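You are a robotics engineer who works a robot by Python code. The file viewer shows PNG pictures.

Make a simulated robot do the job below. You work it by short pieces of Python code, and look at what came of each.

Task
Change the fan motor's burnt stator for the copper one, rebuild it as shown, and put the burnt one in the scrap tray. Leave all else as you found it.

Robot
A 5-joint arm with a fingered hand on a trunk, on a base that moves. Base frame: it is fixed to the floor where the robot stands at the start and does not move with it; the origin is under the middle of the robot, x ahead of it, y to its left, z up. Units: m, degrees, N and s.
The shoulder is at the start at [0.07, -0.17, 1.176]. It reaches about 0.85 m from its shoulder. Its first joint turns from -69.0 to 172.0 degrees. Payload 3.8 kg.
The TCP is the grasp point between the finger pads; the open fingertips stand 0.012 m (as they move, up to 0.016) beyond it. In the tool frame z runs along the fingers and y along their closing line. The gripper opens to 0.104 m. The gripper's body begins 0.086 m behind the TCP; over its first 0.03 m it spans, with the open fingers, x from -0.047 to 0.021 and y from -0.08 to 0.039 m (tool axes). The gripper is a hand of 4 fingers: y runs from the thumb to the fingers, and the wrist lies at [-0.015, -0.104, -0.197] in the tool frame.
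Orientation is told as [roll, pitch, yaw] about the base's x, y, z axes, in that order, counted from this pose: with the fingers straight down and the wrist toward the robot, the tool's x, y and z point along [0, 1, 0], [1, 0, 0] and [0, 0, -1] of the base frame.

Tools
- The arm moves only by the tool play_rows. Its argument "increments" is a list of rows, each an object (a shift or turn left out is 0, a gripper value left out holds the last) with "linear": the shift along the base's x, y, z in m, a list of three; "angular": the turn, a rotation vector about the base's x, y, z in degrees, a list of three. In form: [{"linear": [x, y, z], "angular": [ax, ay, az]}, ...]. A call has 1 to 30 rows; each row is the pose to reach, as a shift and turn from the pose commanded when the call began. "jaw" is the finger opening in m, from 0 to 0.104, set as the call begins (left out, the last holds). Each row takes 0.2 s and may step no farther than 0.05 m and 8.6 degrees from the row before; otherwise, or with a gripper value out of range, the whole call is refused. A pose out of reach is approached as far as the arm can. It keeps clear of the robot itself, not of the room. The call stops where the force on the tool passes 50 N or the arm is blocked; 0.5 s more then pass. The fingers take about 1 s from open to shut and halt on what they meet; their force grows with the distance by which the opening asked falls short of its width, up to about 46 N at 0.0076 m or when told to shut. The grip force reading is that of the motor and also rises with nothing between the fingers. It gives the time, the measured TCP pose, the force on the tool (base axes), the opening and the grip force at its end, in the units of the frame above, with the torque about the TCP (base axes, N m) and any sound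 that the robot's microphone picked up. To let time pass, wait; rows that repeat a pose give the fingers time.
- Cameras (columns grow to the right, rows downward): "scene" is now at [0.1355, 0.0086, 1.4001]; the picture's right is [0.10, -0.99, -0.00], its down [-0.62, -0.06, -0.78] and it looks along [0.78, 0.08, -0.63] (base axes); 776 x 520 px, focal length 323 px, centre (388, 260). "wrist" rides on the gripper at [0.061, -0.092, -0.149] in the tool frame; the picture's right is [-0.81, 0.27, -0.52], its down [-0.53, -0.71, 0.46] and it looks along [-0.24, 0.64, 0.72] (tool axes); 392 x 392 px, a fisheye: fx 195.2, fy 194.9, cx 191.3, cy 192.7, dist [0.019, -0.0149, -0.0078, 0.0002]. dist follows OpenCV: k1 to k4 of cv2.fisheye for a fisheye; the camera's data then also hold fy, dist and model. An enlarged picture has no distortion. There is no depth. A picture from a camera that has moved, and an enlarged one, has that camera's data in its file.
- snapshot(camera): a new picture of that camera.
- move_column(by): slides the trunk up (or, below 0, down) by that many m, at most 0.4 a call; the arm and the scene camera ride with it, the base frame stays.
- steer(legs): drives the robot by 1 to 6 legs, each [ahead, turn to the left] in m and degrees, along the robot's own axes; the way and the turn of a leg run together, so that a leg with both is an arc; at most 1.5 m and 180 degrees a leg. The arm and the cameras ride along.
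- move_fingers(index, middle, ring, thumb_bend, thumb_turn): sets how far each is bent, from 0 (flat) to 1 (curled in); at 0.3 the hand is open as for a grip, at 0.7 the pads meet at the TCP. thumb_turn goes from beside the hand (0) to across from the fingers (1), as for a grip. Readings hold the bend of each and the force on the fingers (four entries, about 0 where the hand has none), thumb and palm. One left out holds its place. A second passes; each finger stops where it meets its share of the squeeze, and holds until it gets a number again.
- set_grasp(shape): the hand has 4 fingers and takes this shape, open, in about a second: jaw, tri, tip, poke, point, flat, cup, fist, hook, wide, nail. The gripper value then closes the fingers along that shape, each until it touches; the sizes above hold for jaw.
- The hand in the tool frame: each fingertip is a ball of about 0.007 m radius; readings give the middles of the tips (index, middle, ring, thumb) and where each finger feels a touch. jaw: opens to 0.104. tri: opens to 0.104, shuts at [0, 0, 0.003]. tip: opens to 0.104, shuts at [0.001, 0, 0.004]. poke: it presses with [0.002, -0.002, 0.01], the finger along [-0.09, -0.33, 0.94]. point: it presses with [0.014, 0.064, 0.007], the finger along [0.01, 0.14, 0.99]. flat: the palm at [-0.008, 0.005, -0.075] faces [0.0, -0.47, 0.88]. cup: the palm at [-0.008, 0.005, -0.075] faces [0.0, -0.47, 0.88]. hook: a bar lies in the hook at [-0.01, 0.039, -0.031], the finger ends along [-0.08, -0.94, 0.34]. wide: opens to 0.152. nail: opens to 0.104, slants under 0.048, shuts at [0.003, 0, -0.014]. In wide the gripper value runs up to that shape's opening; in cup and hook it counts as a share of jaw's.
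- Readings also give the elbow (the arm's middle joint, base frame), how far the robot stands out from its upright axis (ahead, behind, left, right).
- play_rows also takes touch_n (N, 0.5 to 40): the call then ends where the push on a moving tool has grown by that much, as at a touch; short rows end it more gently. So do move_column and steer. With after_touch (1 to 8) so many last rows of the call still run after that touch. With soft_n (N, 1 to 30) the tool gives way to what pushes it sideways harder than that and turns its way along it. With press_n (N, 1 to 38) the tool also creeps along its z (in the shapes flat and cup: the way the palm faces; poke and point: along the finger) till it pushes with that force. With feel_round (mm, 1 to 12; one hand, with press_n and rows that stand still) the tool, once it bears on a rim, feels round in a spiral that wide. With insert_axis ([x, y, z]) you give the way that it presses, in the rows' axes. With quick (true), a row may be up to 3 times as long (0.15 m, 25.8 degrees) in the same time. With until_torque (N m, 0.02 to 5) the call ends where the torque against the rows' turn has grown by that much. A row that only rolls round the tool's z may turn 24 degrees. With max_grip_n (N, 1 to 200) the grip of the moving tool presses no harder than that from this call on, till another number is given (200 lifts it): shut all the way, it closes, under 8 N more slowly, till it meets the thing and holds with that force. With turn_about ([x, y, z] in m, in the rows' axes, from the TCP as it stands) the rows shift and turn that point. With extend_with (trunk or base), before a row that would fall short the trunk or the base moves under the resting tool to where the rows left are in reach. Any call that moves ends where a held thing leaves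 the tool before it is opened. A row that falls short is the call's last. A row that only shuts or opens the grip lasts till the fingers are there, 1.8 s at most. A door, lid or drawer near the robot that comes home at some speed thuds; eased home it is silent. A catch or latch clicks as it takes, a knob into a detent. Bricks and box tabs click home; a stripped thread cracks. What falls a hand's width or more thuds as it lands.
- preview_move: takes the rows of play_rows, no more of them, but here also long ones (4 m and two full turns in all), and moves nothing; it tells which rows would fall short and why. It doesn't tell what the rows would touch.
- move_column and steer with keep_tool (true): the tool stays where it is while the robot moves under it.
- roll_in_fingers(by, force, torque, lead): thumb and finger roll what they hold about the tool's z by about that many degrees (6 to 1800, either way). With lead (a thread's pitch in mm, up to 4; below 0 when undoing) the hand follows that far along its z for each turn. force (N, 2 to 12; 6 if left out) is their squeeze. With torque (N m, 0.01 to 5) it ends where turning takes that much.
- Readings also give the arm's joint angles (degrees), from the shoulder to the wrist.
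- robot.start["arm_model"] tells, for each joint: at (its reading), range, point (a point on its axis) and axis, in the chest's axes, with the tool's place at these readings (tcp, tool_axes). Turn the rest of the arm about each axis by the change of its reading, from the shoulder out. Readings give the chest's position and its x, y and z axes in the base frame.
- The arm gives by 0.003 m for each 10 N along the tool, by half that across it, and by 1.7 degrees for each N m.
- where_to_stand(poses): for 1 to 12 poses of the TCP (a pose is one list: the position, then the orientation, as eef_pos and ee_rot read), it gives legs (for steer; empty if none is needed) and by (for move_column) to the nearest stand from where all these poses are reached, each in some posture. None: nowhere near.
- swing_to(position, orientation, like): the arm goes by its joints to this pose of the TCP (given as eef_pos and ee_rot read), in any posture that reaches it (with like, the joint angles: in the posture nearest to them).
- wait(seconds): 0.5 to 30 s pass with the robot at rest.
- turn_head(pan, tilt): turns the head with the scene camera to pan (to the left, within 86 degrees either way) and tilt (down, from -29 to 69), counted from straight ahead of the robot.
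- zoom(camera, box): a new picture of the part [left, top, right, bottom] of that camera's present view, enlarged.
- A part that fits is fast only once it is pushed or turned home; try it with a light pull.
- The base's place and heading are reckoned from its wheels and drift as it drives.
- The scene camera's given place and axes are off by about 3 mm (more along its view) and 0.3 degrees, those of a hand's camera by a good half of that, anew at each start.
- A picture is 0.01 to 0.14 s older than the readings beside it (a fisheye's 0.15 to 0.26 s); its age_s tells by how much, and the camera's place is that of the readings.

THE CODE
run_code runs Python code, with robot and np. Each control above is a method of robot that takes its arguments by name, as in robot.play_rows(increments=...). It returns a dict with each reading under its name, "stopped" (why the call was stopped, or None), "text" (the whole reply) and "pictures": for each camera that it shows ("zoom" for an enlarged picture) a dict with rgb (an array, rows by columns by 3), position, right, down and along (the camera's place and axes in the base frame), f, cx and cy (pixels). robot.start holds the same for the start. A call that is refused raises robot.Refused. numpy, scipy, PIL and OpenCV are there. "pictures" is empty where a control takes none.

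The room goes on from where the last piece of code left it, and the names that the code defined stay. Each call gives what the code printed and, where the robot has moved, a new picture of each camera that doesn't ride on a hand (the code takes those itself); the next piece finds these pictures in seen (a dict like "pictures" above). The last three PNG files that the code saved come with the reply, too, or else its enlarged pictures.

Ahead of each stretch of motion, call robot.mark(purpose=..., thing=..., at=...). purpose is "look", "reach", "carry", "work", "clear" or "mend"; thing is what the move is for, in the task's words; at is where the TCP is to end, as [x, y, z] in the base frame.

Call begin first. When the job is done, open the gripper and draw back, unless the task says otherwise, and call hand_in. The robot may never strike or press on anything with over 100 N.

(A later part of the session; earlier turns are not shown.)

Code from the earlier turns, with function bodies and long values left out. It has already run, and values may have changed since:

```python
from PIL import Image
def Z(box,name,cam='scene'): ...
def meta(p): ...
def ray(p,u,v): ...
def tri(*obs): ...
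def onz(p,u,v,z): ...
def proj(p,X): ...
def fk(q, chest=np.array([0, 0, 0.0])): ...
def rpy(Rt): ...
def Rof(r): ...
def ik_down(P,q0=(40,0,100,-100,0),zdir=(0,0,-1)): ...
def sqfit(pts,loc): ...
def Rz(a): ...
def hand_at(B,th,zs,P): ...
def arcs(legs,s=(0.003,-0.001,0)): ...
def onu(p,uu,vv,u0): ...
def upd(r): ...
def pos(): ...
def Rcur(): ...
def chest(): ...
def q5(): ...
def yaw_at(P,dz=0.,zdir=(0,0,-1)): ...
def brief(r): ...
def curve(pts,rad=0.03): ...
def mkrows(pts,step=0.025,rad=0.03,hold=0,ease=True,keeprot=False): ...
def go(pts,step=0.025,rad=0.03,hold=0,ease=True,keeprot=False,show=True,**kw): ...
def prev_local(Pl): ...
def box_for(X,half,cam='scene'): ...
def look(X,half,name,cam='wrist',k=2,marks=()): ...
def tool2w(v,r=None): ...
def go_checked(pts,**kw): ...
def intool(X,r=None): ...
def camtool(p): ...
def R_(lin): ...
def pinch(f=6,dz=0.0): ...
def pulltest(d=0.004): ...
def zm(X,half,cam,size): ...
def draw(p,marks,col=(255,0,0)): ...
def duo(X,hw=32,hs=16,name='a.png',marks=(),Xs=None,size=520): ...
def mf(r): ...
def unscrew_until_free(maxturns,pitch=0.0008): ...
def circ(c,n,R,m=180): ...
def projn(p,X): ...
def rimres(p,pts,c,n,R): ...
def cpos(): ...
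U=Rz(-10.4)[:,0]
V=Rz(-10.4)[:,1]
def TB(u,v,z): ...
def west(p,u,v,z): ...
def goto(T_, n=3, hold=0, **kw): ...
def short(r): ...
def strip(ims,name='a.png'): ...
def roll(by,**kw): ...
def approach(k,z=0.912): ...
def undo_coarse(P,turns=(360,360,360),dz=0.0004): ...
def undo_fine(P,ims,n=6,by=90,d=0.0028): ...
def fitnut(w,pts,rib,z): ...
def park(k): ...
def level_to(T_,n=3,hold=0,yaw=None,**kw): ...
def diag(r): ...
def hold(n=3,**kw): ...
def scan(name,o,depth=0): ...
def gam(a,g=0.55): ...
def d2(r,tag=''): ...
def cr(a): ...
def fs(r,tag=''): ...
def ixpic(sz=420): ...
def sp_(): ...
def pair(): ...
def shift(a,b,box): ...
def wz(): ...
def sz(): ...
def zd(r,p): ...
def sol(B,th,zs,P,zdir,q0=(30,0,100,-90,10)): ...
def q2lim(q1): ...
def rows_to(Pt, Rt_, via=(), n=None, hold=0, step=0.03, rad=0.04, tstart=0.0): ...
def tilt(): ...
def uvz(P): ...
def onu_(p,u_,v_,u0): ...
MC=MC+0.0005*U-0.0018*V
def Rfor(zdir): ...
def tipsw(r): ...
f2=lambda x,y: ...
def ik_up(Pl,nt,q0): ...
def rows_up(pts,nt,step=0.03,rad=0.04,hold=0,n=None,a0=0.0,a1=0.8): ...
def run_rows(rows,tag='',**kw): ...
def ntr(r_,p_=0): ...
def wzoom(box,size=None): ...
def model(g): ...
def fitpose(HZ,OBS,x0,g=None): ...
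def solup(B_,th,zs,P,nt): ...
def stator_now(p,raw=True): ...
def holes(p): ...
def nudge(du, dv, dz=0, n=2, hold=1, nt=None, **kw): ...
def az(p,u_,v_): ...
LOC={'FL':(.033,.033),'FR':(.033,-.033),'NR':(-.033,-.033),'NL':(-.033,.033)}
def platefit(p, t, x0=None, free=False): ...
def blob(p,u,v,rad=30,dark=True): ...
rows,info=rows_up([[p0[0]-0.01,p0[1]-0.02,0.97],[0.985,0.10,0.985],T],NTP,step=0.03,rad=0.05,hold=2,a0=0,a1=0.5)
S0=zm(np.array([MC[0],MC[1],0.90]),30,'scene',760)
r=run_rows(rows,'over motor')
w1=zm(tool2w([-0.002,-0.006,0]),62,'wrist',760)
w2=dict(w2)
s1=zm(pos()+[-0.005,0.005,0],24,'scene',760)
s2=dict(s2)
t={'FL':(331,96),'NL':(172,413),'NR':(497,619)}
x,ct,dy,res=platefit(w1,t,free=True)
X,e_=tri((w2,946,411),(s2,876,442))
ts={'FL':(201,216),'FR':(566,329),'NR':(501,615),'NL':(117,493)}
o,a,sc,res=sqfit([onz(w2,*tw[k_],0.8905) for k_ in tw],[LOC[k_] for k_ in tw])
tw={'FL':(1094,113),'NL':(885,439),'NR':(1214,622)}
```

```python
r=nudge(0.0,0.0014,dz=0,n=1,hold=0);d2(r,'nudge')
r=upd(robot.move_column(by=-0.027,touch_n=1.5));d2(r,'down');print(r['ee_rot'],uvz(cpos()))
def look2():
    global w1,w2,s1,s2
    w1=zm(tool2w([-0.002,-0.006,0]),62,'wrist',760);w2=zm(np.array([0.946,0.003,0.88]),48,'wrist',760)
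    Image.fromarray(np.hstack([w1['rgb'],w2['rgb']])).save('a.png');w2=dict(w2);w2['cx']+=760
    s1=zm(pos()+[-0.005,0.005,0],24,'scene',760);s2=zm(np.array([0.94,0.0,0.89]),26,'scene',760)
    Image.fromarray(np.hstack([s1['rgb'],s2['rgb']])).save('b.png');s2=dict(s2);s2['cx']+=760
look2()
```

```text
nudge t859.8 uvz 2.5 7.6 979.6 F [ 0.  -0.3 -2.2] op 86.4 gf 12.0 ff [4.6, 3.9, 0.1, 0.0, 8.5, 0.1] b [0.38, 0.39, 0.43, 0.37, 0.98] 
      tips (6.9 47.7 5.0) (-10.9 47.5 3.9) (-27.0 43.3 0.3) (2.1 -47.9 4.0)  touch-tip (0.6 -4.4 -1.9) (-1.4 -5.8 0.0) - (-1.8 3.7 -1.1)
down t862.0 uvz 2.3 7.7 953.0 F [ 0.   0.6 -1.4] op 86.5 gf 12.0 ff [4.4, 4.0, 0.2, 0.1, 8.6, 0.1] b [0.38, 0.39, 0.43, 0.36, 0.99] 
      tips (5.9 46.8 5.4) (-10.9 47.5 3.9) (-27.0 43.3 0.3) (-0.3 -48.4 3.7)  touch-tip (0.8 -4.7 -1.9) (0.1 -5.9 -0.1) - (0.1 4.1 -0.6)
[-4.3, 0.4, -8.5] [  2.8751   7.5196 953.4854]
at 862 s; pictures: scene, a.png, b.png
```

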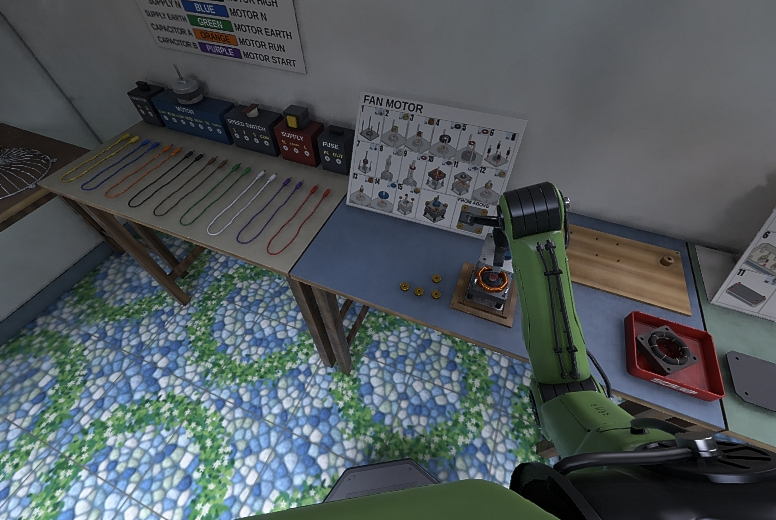

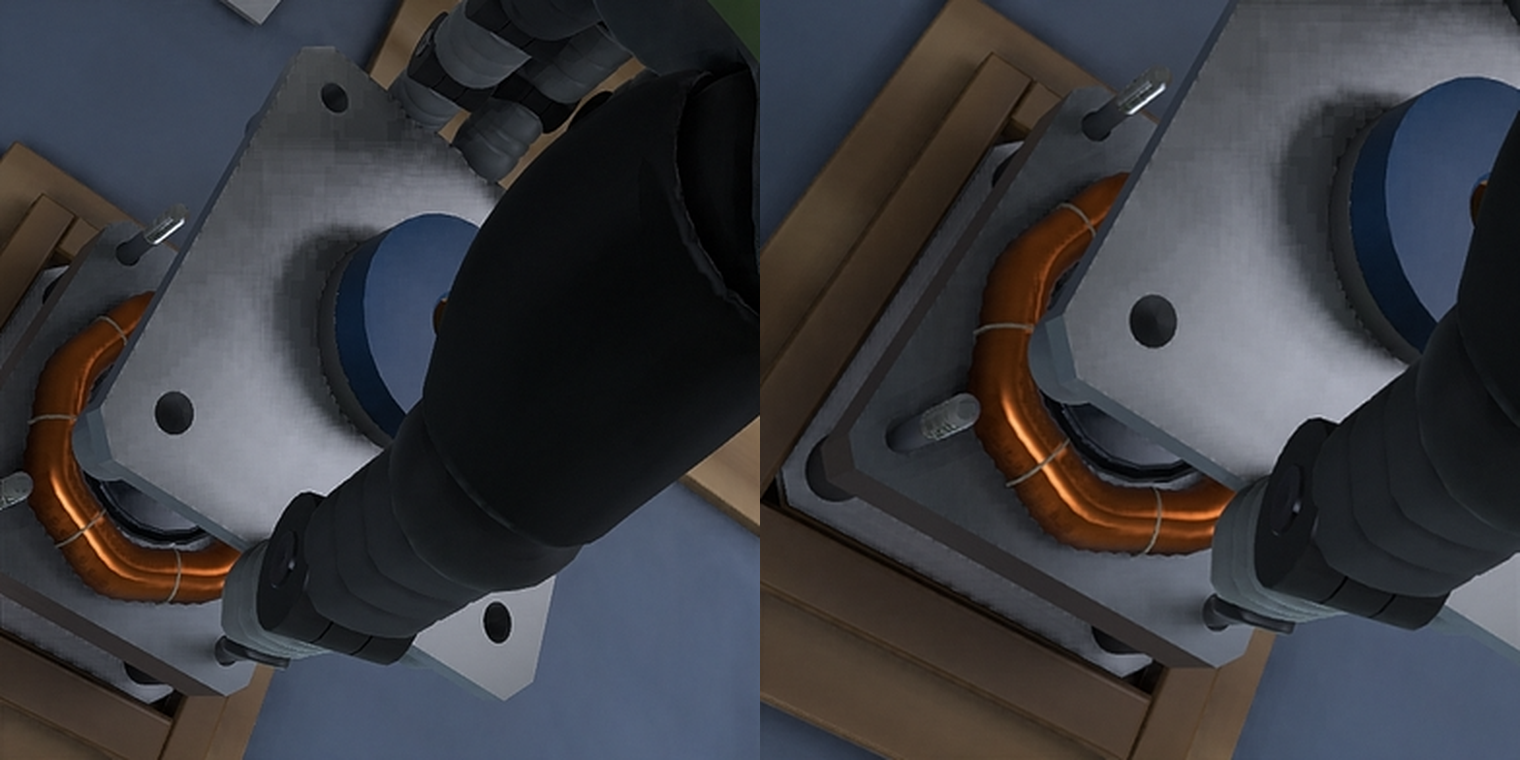

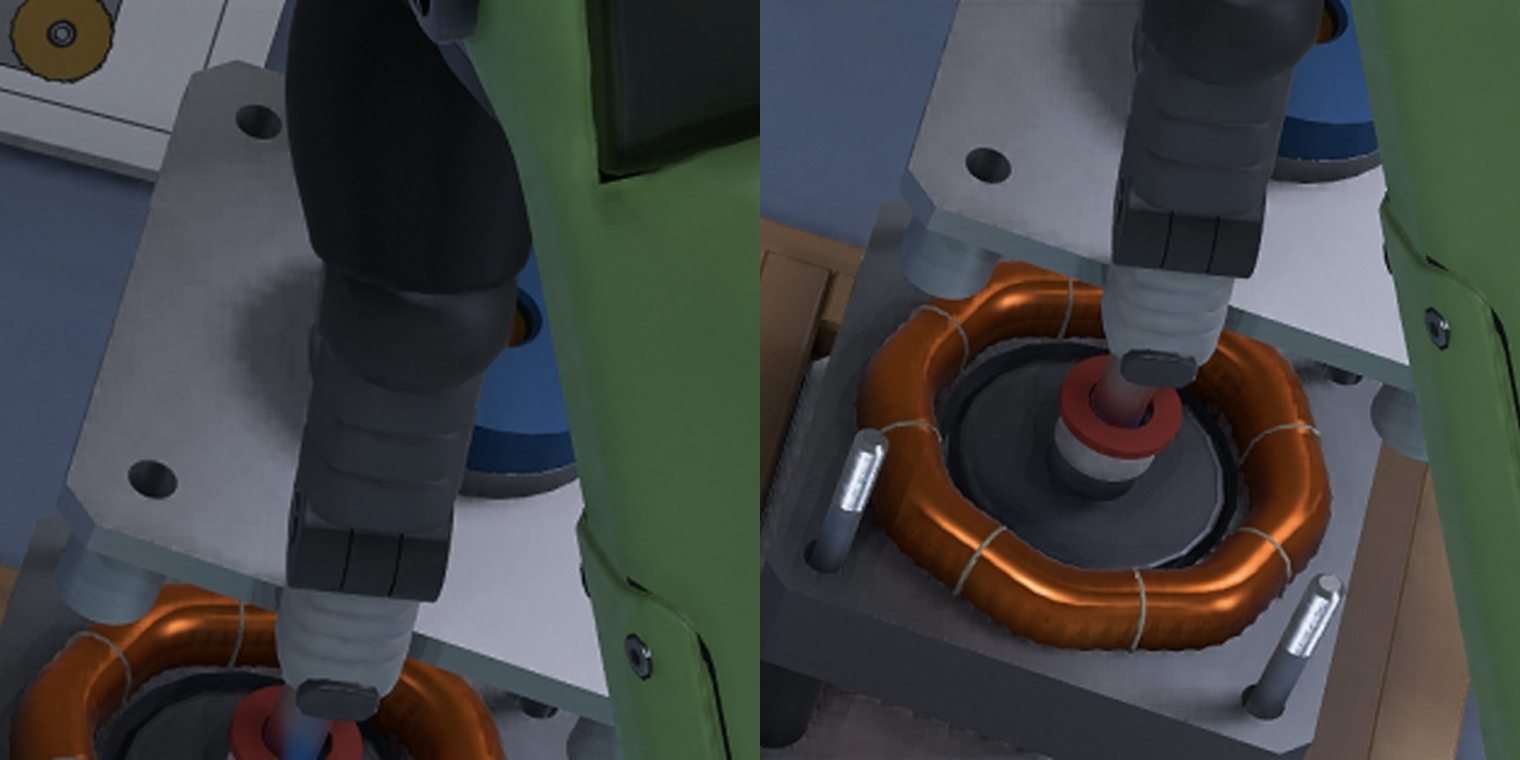

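```python
t={'FL':(334,98),'NL':(174,413),'NR':(497,622)}
x,ct,dy,res=platefit(w1,t,free=True);print('plate',uvz(x[:3]).round(1),x[3:].round(2),ct,dy)
for k_,a_,b_ in (('FL',(334,98),(258,121)),('NL',(174,413),(152,479))):
    X,e_=tri((w1,*a_),(s1,*b_));print('hole',k_,uvz(X).round(1),e_)
X,e_=tri((w2,965,409),(s2,872,440));print('tip NL',uvz(X).round(1),e_)
tw={'FL':(1159,77),'NL':(965,409)}
for k_ in tw: print(k_,uvz(onz(w2,*tw[k_],0.8915)).round(1))
print('scene tips',uvz(onz(s2,872,440,0.8915)).round(1),uvz(onz(s2,1329,584,0.8915)).round(1))
print('scene NL',az(s1,152,479),az(s2,989,165),az(s2,872,440),' wrist NL',az(w1,174,413),az(w2,965,409),'FL',az(w1,334,98),az(w2,1159,77))
print('cap hole',uvz(onz(s1,512,317,x[2]+0.010)),uvz(onz(s1,512,317,x[2]+0.012)))
```

```text
plate [ -1.6   0.8 953.5] [-10.67   2.47   0.43] [-6.2 -5.3  1.8] -2.3
hole FL [ 29.1  34.5 957.6] [0.03, 0.03]
hole NL [-35.5  34.9 957.8] [0.13, 0.13]
tip NL [-37.1  36.4 894.6] [0.18, 0.18]
FL [ 29.6  35.5 891.5]
NL [-36.2  35.6 891.5]
scene tips [-34.8  36.4 891.5] [-34.9 -29.3 891.5]
scene NL -3.624027065990477 -3.63801778117064 -3.429240669069975  wrist NL -37.164332154702414 -36.979595234555525 FL -19.273420691897098 -18.765436128232782
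cap hole [  2.2004  -1.2229 963.5044] [  0.2885  -0.9641 965.5044]
at 862 s; pictures: none, as the robot has not moved
```

```python
r=upd(robot.move_column(by=-0.010,touch_n=1.5));d2(r,'down');
if not r['stopped'] and r['force'][2]<0.3:
    r=upd(robot.move_column(by=-0.026,touch_n=2));d2(r,'down')
print(r['ee_rot'],uvz(cpos()),r.get('sound'))
look2()
```

```text
down t863.3 uvz 2.6 8.5 942.3 F [-0.1  0.6 -2. ] op 86.5 gf 12.2 ff [4.3, 4.1, 0.2, 0.0, 8.4, 0.0] b [0.38, 0.39, 0.43, 0.36, 0.99] 
      tips (5.9 46.8 5.4) (-10.9 47.5 3.9) (-27.0 43.3 0.3) (-0.3 -48.4 3.7)  touch-tip (-0.7 -4.6 -2.8) (-0.4 -5.7 0.3) - (-0.1 4.6 -0.6)
down t865.8 uvz 2.4 8.4 916.9 F [-0.4 -0.9 -1.3] op 86.5 gf 12.2 ff [4.4, 4.1, 0.1, 0.0, 8.5, 0.0] b [0.38, 0.39, 0.43, 0.36, 0.99] 
      tips (5.9 46.8 5.4) (-10.9 47.5 3.9) (-27.0 43.3 0.3) (-0.3 -48.4 3.7)  touch-tip (-0.8 -4.7 -1.8) (0.0 -5.8 -0.2) - (-0.1 3.8 -0.8)
[-4.2, 0.5, -8.5] [  3.1704   8.0092 916.9642] None
at 866 s; pictures: scene, a.png, b.png
```

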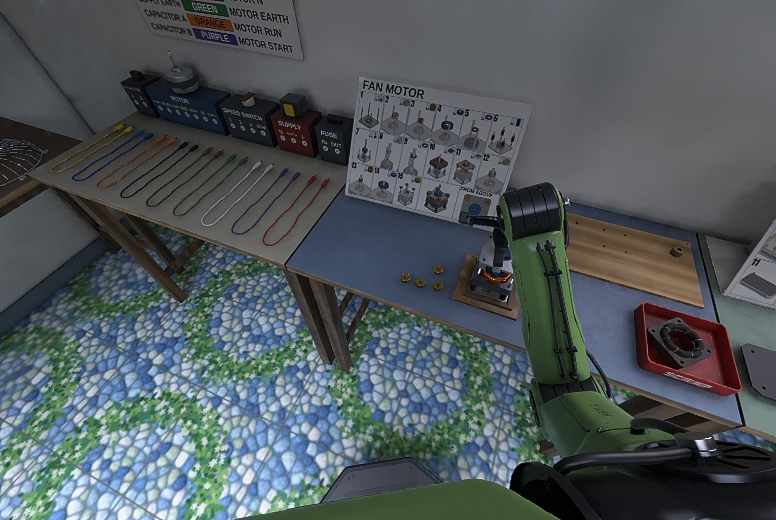

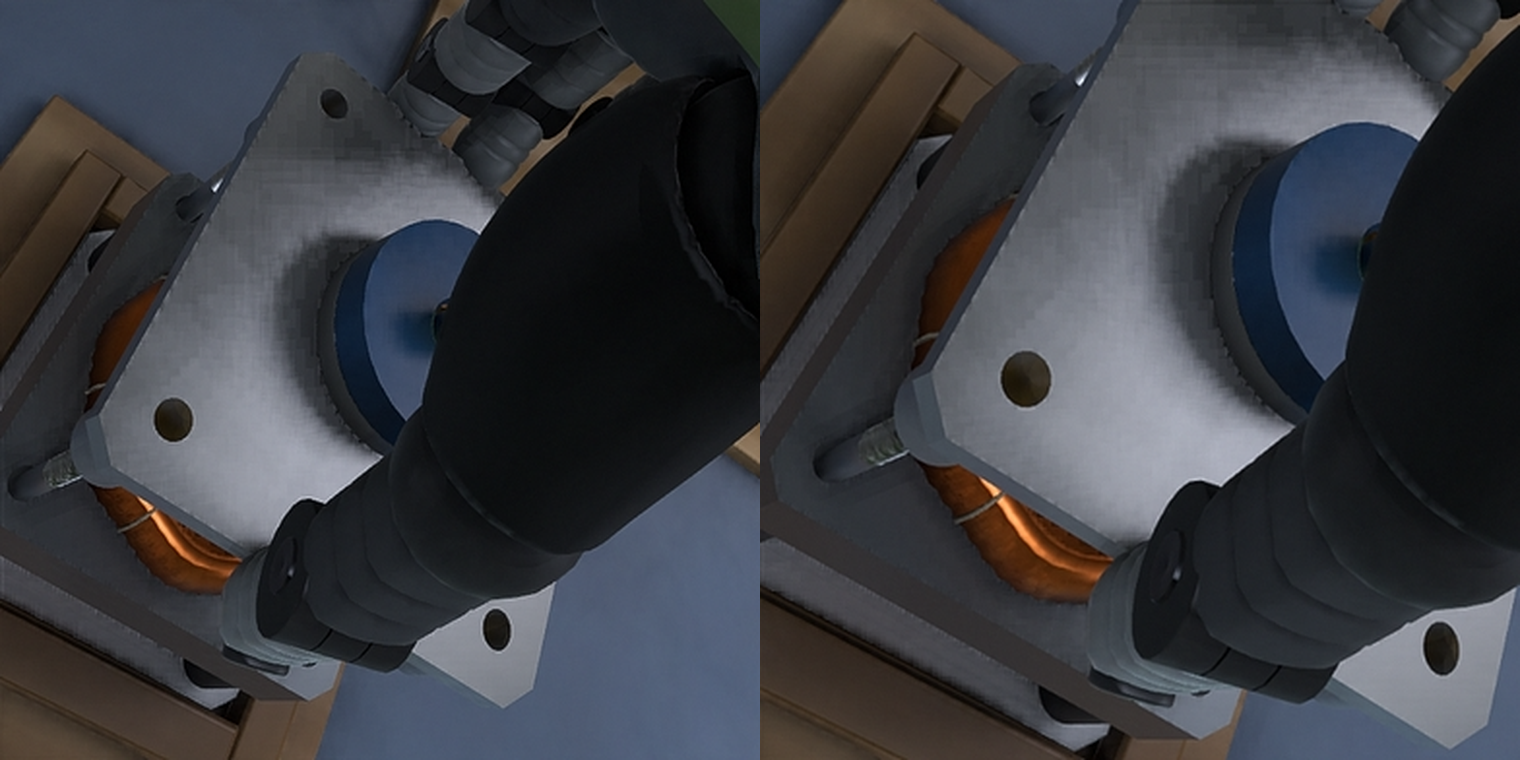

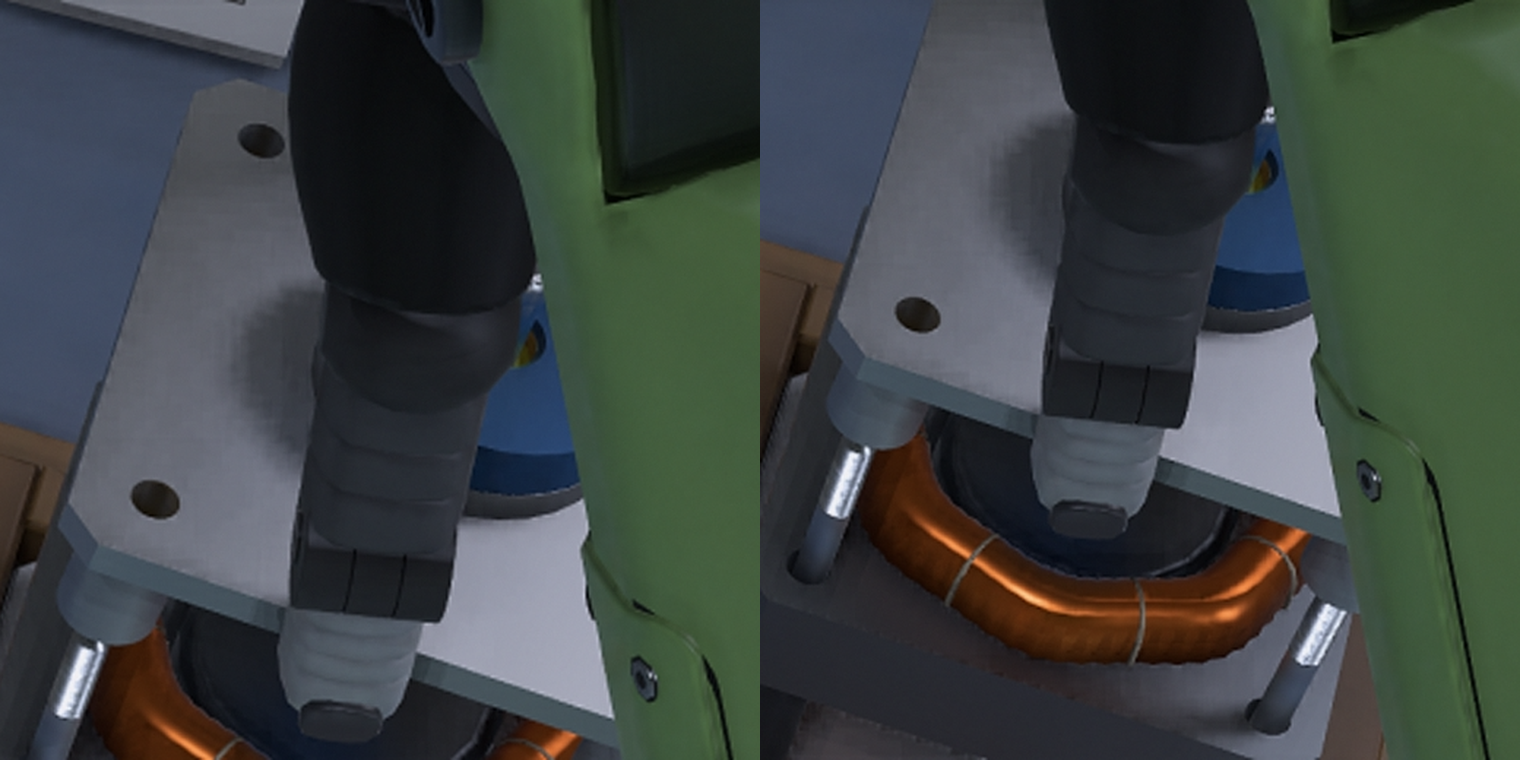

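```python
r=upd(robot.move_column(by=-0.012,touch_n=2));d2(r,'down')
if not r['stopped'] and r['force'][2]<0.5:
    r=upd(robot.move_column(by=-0.0215,touch_n=2.5));d2(r,'down')
print(r['ee_rot'],uvz(cpos()),r.get('sound'))
look2()
```

```text
down t867.0 uvz 2.8 7.7 913.3 F [-0.1  1.4  0.2] op 86.5 gf 12.1 ff [4.5, 3.9, 1.0, 0.0, 8.7, 0.0] b [0.39, 0.4, 0.43, 0.36, 0.99] the force on the tool changed by as much as was asked; the commanded pose is now the measured one
      tips (5.9 46.8 5.4) (-10.7 46.2 3.7) (-27.0 43.3 0.3) (-0.3 -48.4 3.7)  touch-tip (-0.8 -4.4 -0.9) (-1.3 -5.3 -0.2) (0.2 -1.8 4.7) (0.6 4.2 -0.3)
[-4.3, 0.4, -8.5] [  3.5504   7.4198 913.3758] None
at 867 s; pictures: scene, a.png, b.png
```

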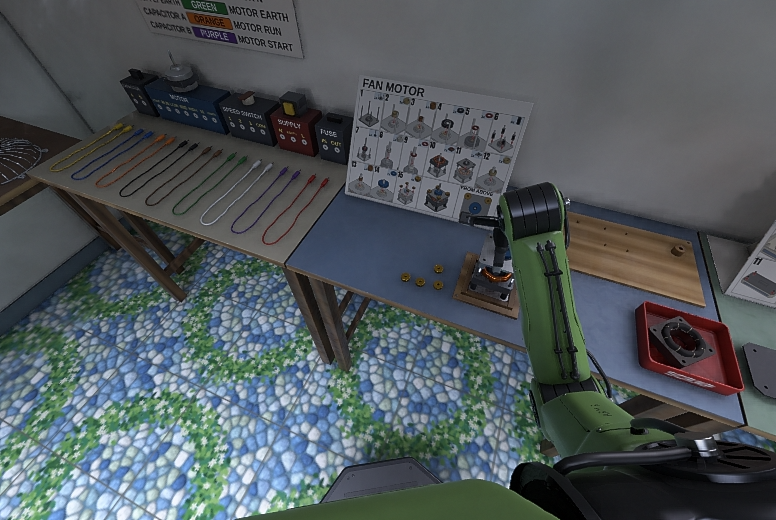

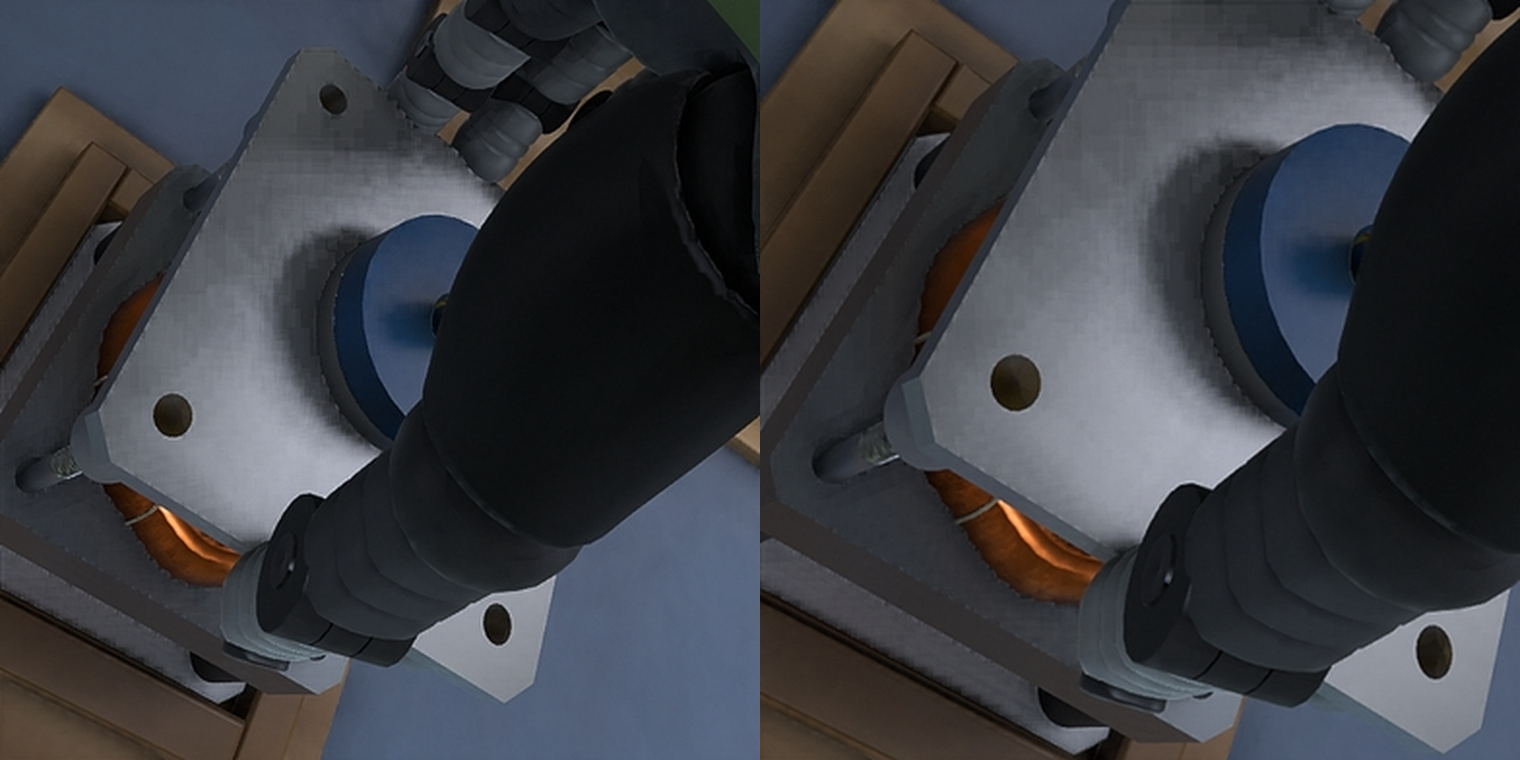

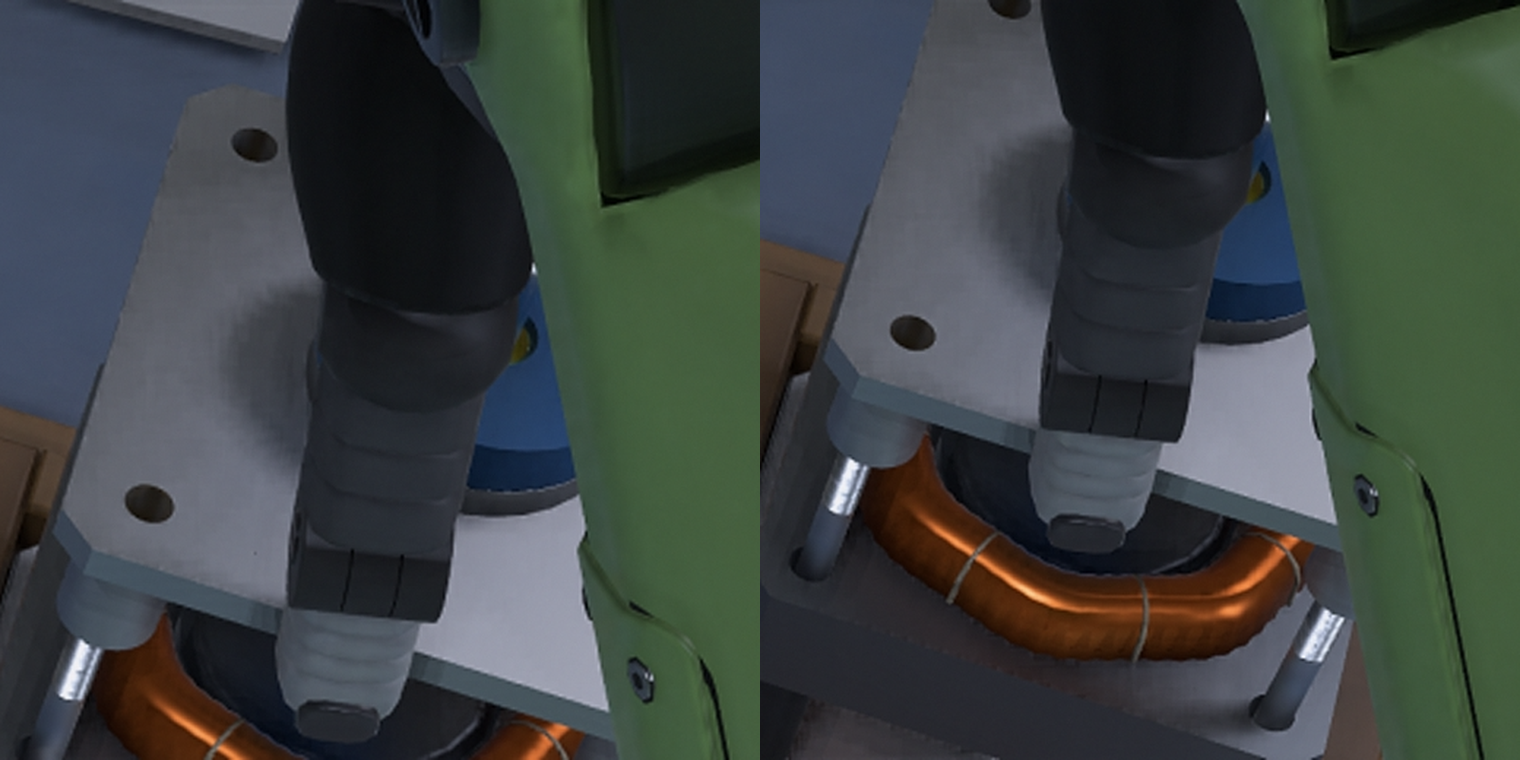

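```python
t={'FL':(333,99),'NL':(172,415),'NR':(497,624)}
x,ct,dy,res=platefit(w1,t,free=True);print('plate',uvz(x[:3]).round(1),x[3:].round(2),ct,dy)
print('scene NL hole',az(s2,912,332),'bolt',az(s2,812,562),az(s2,852,467),' FL hole',az(s1,254,145))
print('scene NR bolt',az(s2,1272,711),az(s2,1327,617))
print('wrist NL hole',az(w2,1016,382),'bolt',az(w2,838,459),az(w2,877,443),'NR hole',az(w2,1434,652))
a=zm(MC+[0,0,0.89]-0.034*U+0.036*V,11,'scene',760);b=zm(MC+[0,0,0.89]-0.034*U-0.03*V,11,'scene',760)
Image.fromarray(np.hstack([gam(a['rgb']) if False else a['rgb'],b['rgb']])).save('a.png');b=dict(b);b['cx']+=760
r=upd(robot.wait(seconds=0.5)) if False else None
```

```text
plate [ -1.2   0.7 913.1] [-10.59   2.26   0.33] [-6.1 -5.7  1.6] -2.3
scene NL hole -3.6245852015680544 bolt -3.414918840179547 -3.4831460408180086  FL hole -3.2053250089029386
scene NR bolt -11.953265026416366 -12.022543356328958
wrist NL hole -37.09181435839458 bolt -36.30301091868507 -36.59909703857625 NR hole -62.904488655366386
at 867 s; pictures: a.png
```

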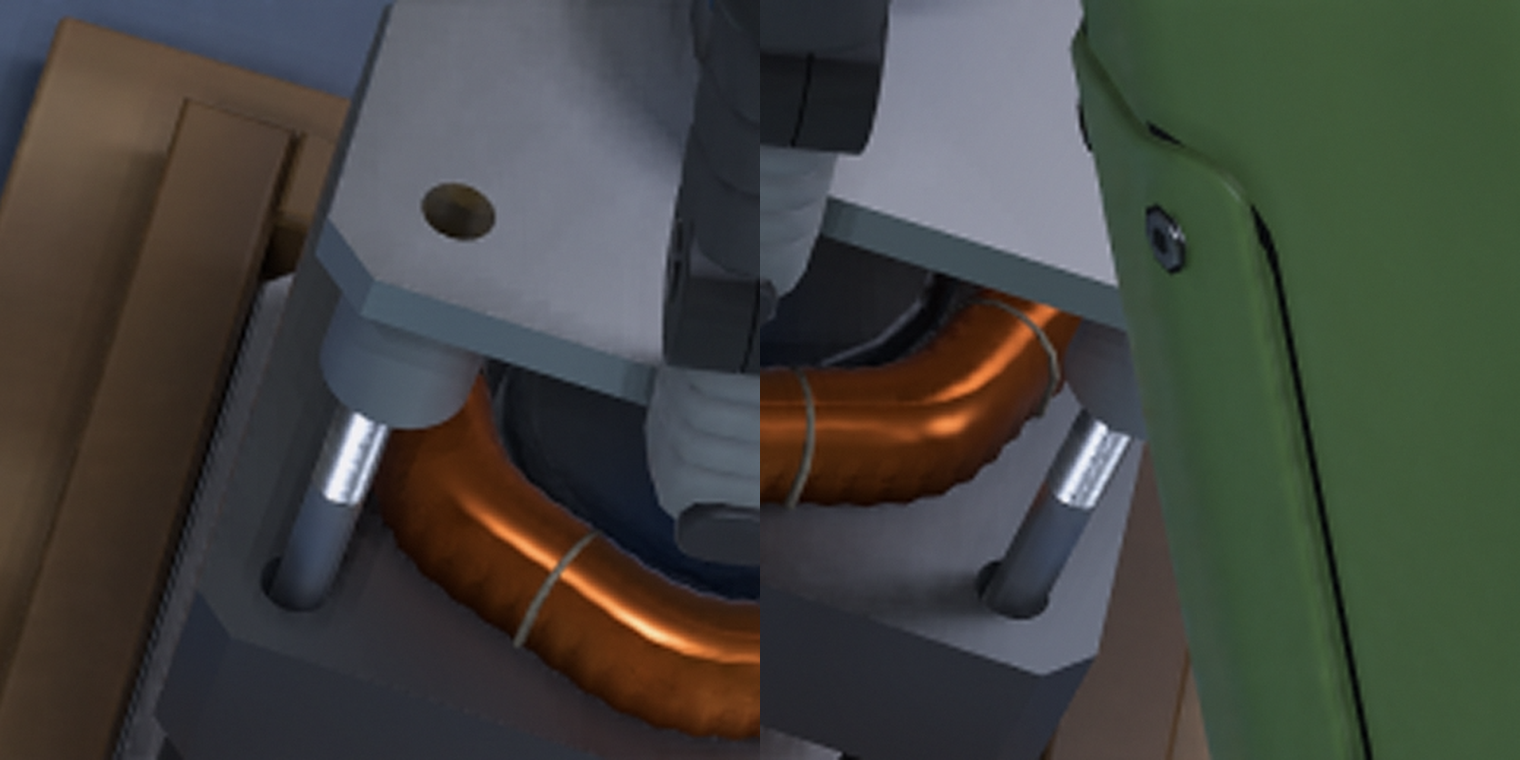

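```python
D=0.4335*np.pi/180*1e3
L=[az(a,322,352),az(a,473,385)];B1=[az(a,323,494),az(a,362,505)];B2=[az(a,350,412),az(a,388,427)];B0=[az(a,275,582),az(a,322,596)]
print('NL leg',L,np.mean(L),(L[0]-L[1])*D,'bolt',np.mean(B0),np.mean(B1),np.mean(B2),(B1[0]-B1[1])*D,'hole',az(a,459,211))
print('leg-bolt mm',(np.mean(L)-np.mean(B1+B2))*D)
B1=[az(b,1053,497),az(b,1094,509)];B2=[az(b,1084,412),az(b,1130,437)]
print('NR',np.mean(B1),np.mean(B2),'leg left',az(b,1066,362),(az(b,1066,362)-np.mean(B1+B2))*D*1.02)
```

```text
NL leg [np.float64(-2.7906446161513156), np.float64(-4.4675352524840966)] -3.6290899343177063 12.687358423743591 bolt -3.474084985504463 -3.5800346293148015 -3.5390150742538307 3.430816564448625 hole -3.646334072502153
leg-bolt mm -0.5263295749617865
NR -12.106738816338147 -12.027322254270572 leg left -11.351023192764599 5.52565946988324
at 867 s; pictures: none, as the robot has not moved
```

```python
r=nudge(-0.0008,0.0008,dz=0,n=1,hold=1);d2(r,'nudge')
r=upd(robot.move_column(by=-0.010,touch_n=3));d2(r,'down')
print(r['ee_rot'],uvz(cpos()),r.get('sound'))
look2()
```

```text
nudge t867.5 uvz 1.9 8.0 913.5 F [-0.4  0.3 -1.7] op 86.6 gf 12.0 ff [4.7, 3.9, 0.2, 0.0, 8.7, 0.1] b [0.39, 0.4, 0.43, 0.36, 0.99] 
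      tips (5.9 46.8 5.4) (-10.7 46.2 3.7) (-27.0 43.3 0.3) (-0.3 -48.4 3.7)  touch-tip (0.9 -4.3 -2.4) (-0.5 -5.3 0.1) - (0.5 4.4 -0.8)
down t868.6 uvz 1.9 8.0 903.2 F [-0.3 -1.  -2. ] op 85.9 gf 11.4 ff [4.1, 4.3, 0.3, 0.1, 8.7, 0.1] b [0.39, 0.4, 0.43, 0.37, 0.98] 
      tips (5.9 46.8 5.4) (-10.7 46.2 4.3) (-27.0 43.3 0.3) (-0.3 -48.4 3.7)  touch-tip (0.7 -5.1 -2.3) (0.2 -5.6 -0.3) (-0.7 -2.6 5.6) (-0.2 4.6 -0.6)
[-4.2, 0.5, -8.5] [  2.1633   8.1363 903.6062] None
at 869 s; pictures: scene, a.png, b.png
```

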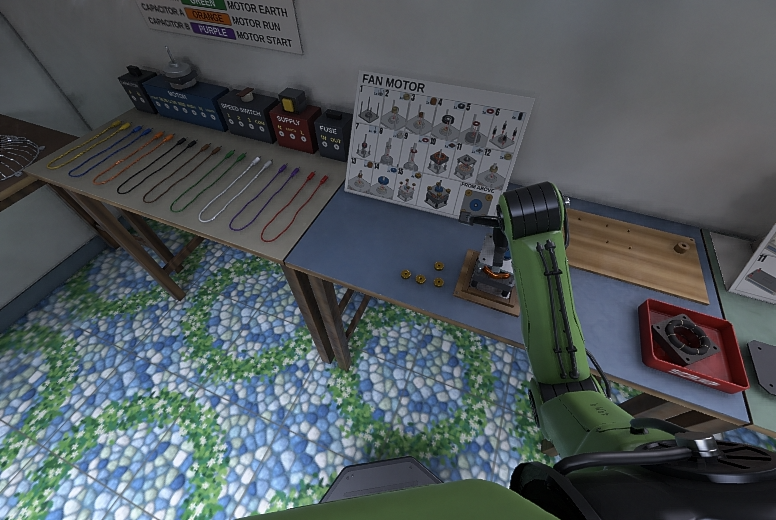

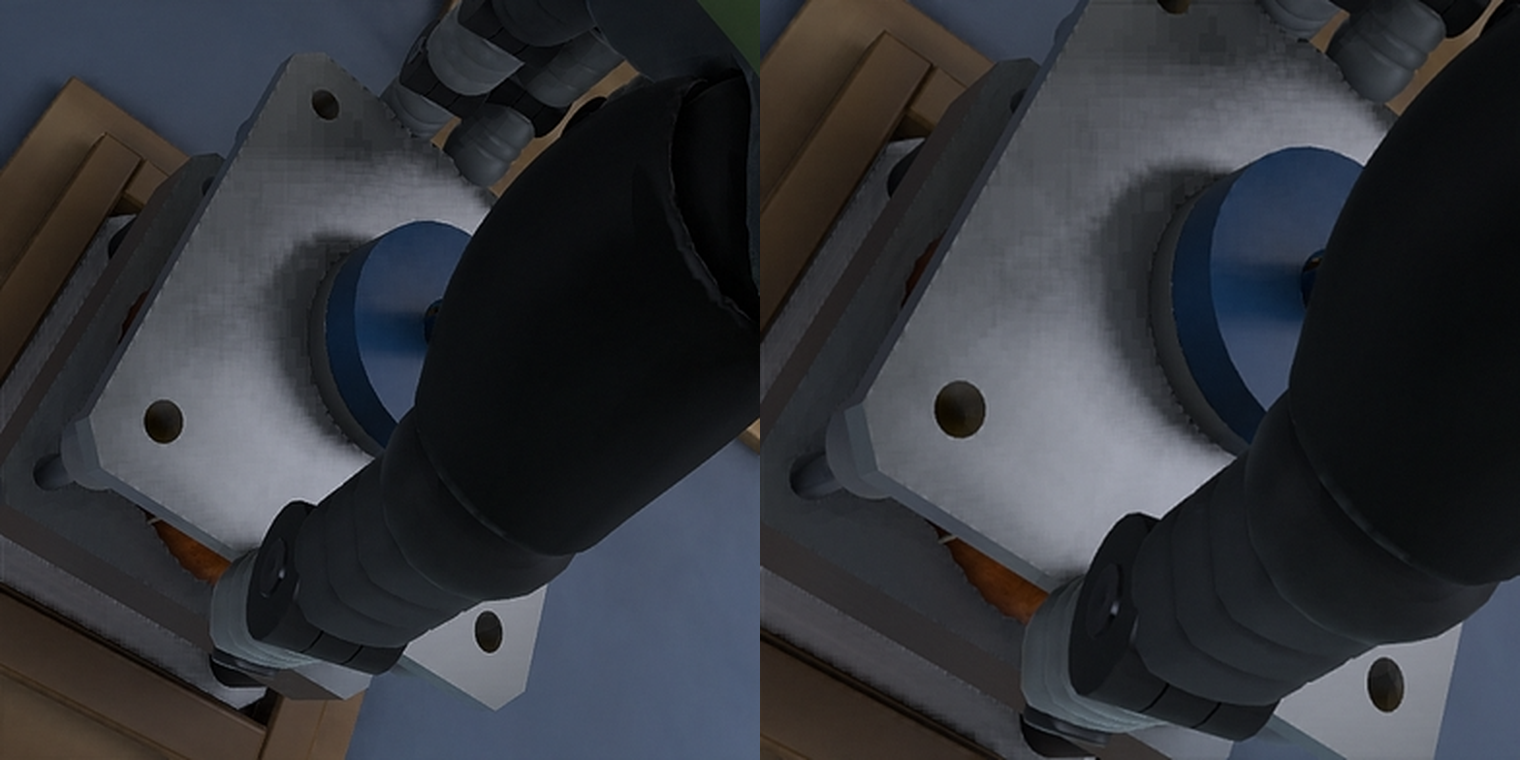

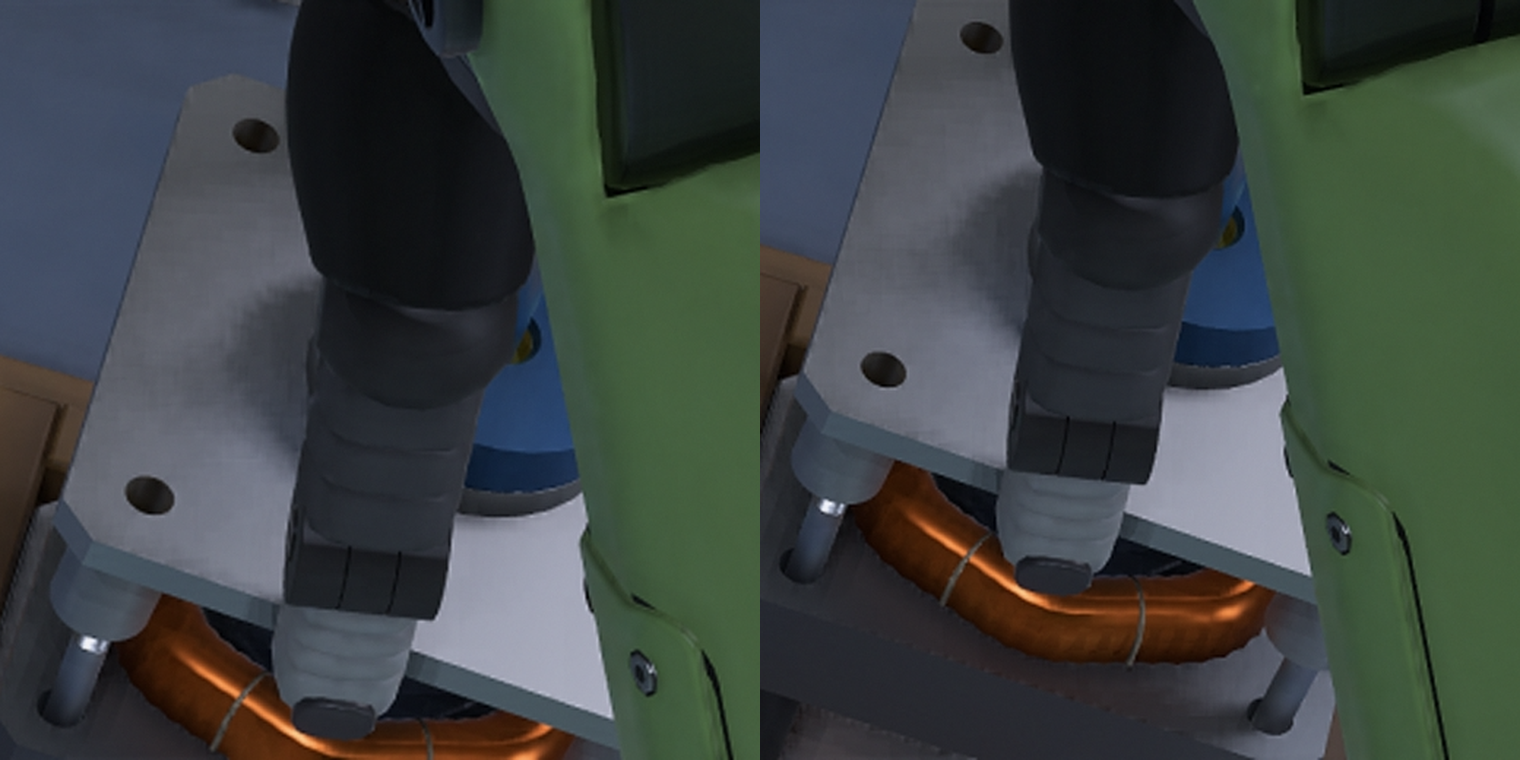

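```python
r=upd(robot.move_column(by=-0.024,touch_n=3.5));d2(r,'down')
print(r['ee_rot'],uvz(cpos()),r.get('sound'),r['chest position'])
look2()
```

```text
down t870.8 uvz 3.2 8.5 883.3 F [0.1 1.3 0.6] op 85.5 gf 12.3 ff [3.9, 4.2, 1.3, 0.1, 9.1, 0.1] b [0.39, 0.4, 0.43, 0.37, 0.98] the force on the tool changed by as much as was asked; the commanded pose is now the measured one
      tips (6.6 46.8 5.2) (-10.7 46.2 4.3) (-27.0 43.3 0.3) (0.2 -49.2 4.1)  touch-tip (0.5 -4.5 -1.0) (0.9 -5.2 -0.2) (0.3 -2.9 2.7) (1.0 4.0 -0.2)
[-4.3, 0.4, -8.4] [  3.2414   8.2994 883.0227] None [0.3799, 0.1103, 1.1767]
at 871 s; pictures: scene, a.png, b.png
```

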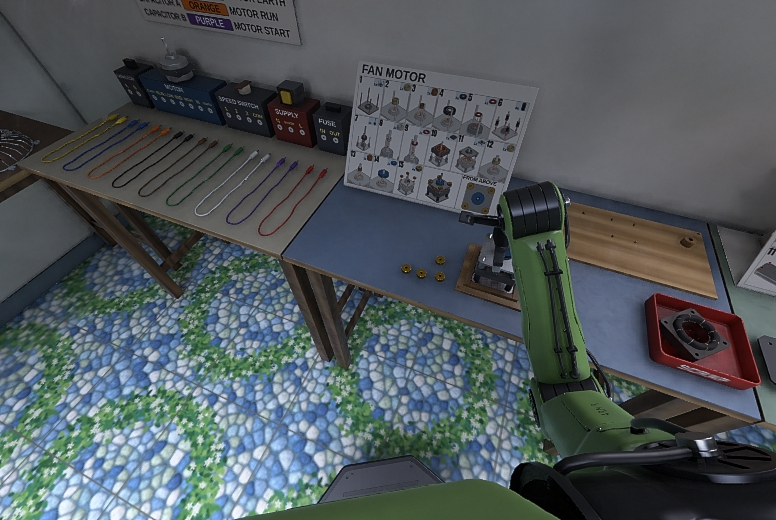

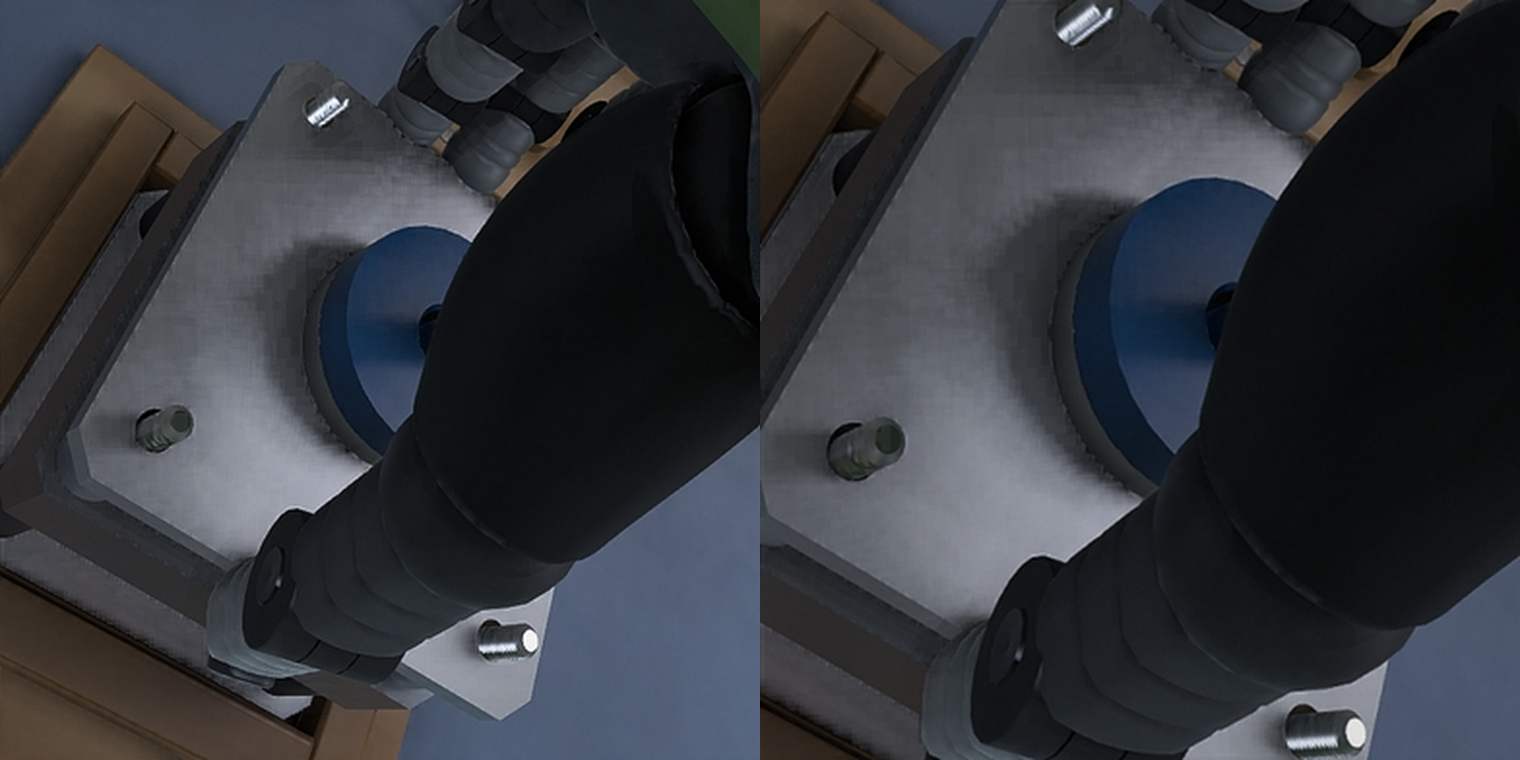

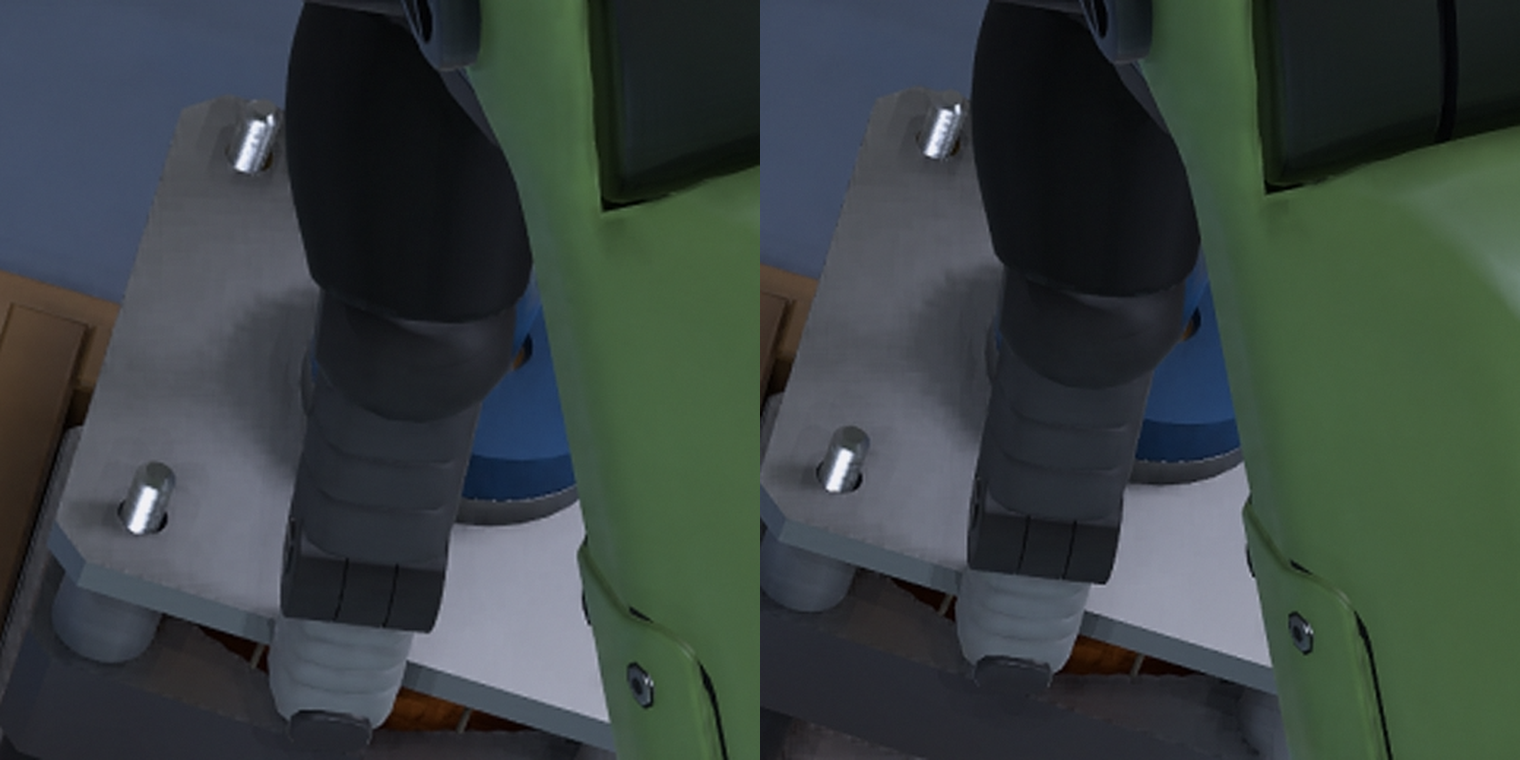

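```python
robot.mark(purpose='clear',thing='top plate',at=[0.952,0.004,0.968])
r=upd(robot.play_rows(increments=[R_([0,0,0])]*2,jaw=0.1));d2(r,'open');print(r.get('sound'))
r=upd(robot.move_column(by=0.085));d2(r,'up');print(r['chest position'])
w,s=duo(np.array([MC[0],MC[1],0.89]),hw=55,hs=30,size=760)
```

```text
open t873.0 uvz 3.3 8.7 883.0 F [-0.1  0.2  0.1] op 96.1 gf 0.0 ff [0.0, 0.1, 0.1, 0.1, 0.1, 0.0] b [0.32, 0.32, 0.32, 0.34, 0.97] 
      tips (7.0 55.8 3.7) (-10.6 57.3 4.0) (-28.0 57.1 0.2) (-0.6 -57.5 1.5)  touch-tip - - - -
None
up t874.5 uvz 3.5 7.1 964.8 F [ 0.3  0.4 -0.4] op 96.1 gf 0.1 ff [0.1, 0.1, 0.0, 0.0, 0.1, 0.1] b [0.32, 0.32, 0.32, 0.34, 0.97] 
      tips (7.0 55.8 3.7) (-10.6 57.3 4.0) (-28.0 57.1 0.2) (-0.6 -57.5 1.5)  touch-tip - - - -
[0.3794, 0.1085, 1.2609]
at 875 s; pictures: scene, a.png
```

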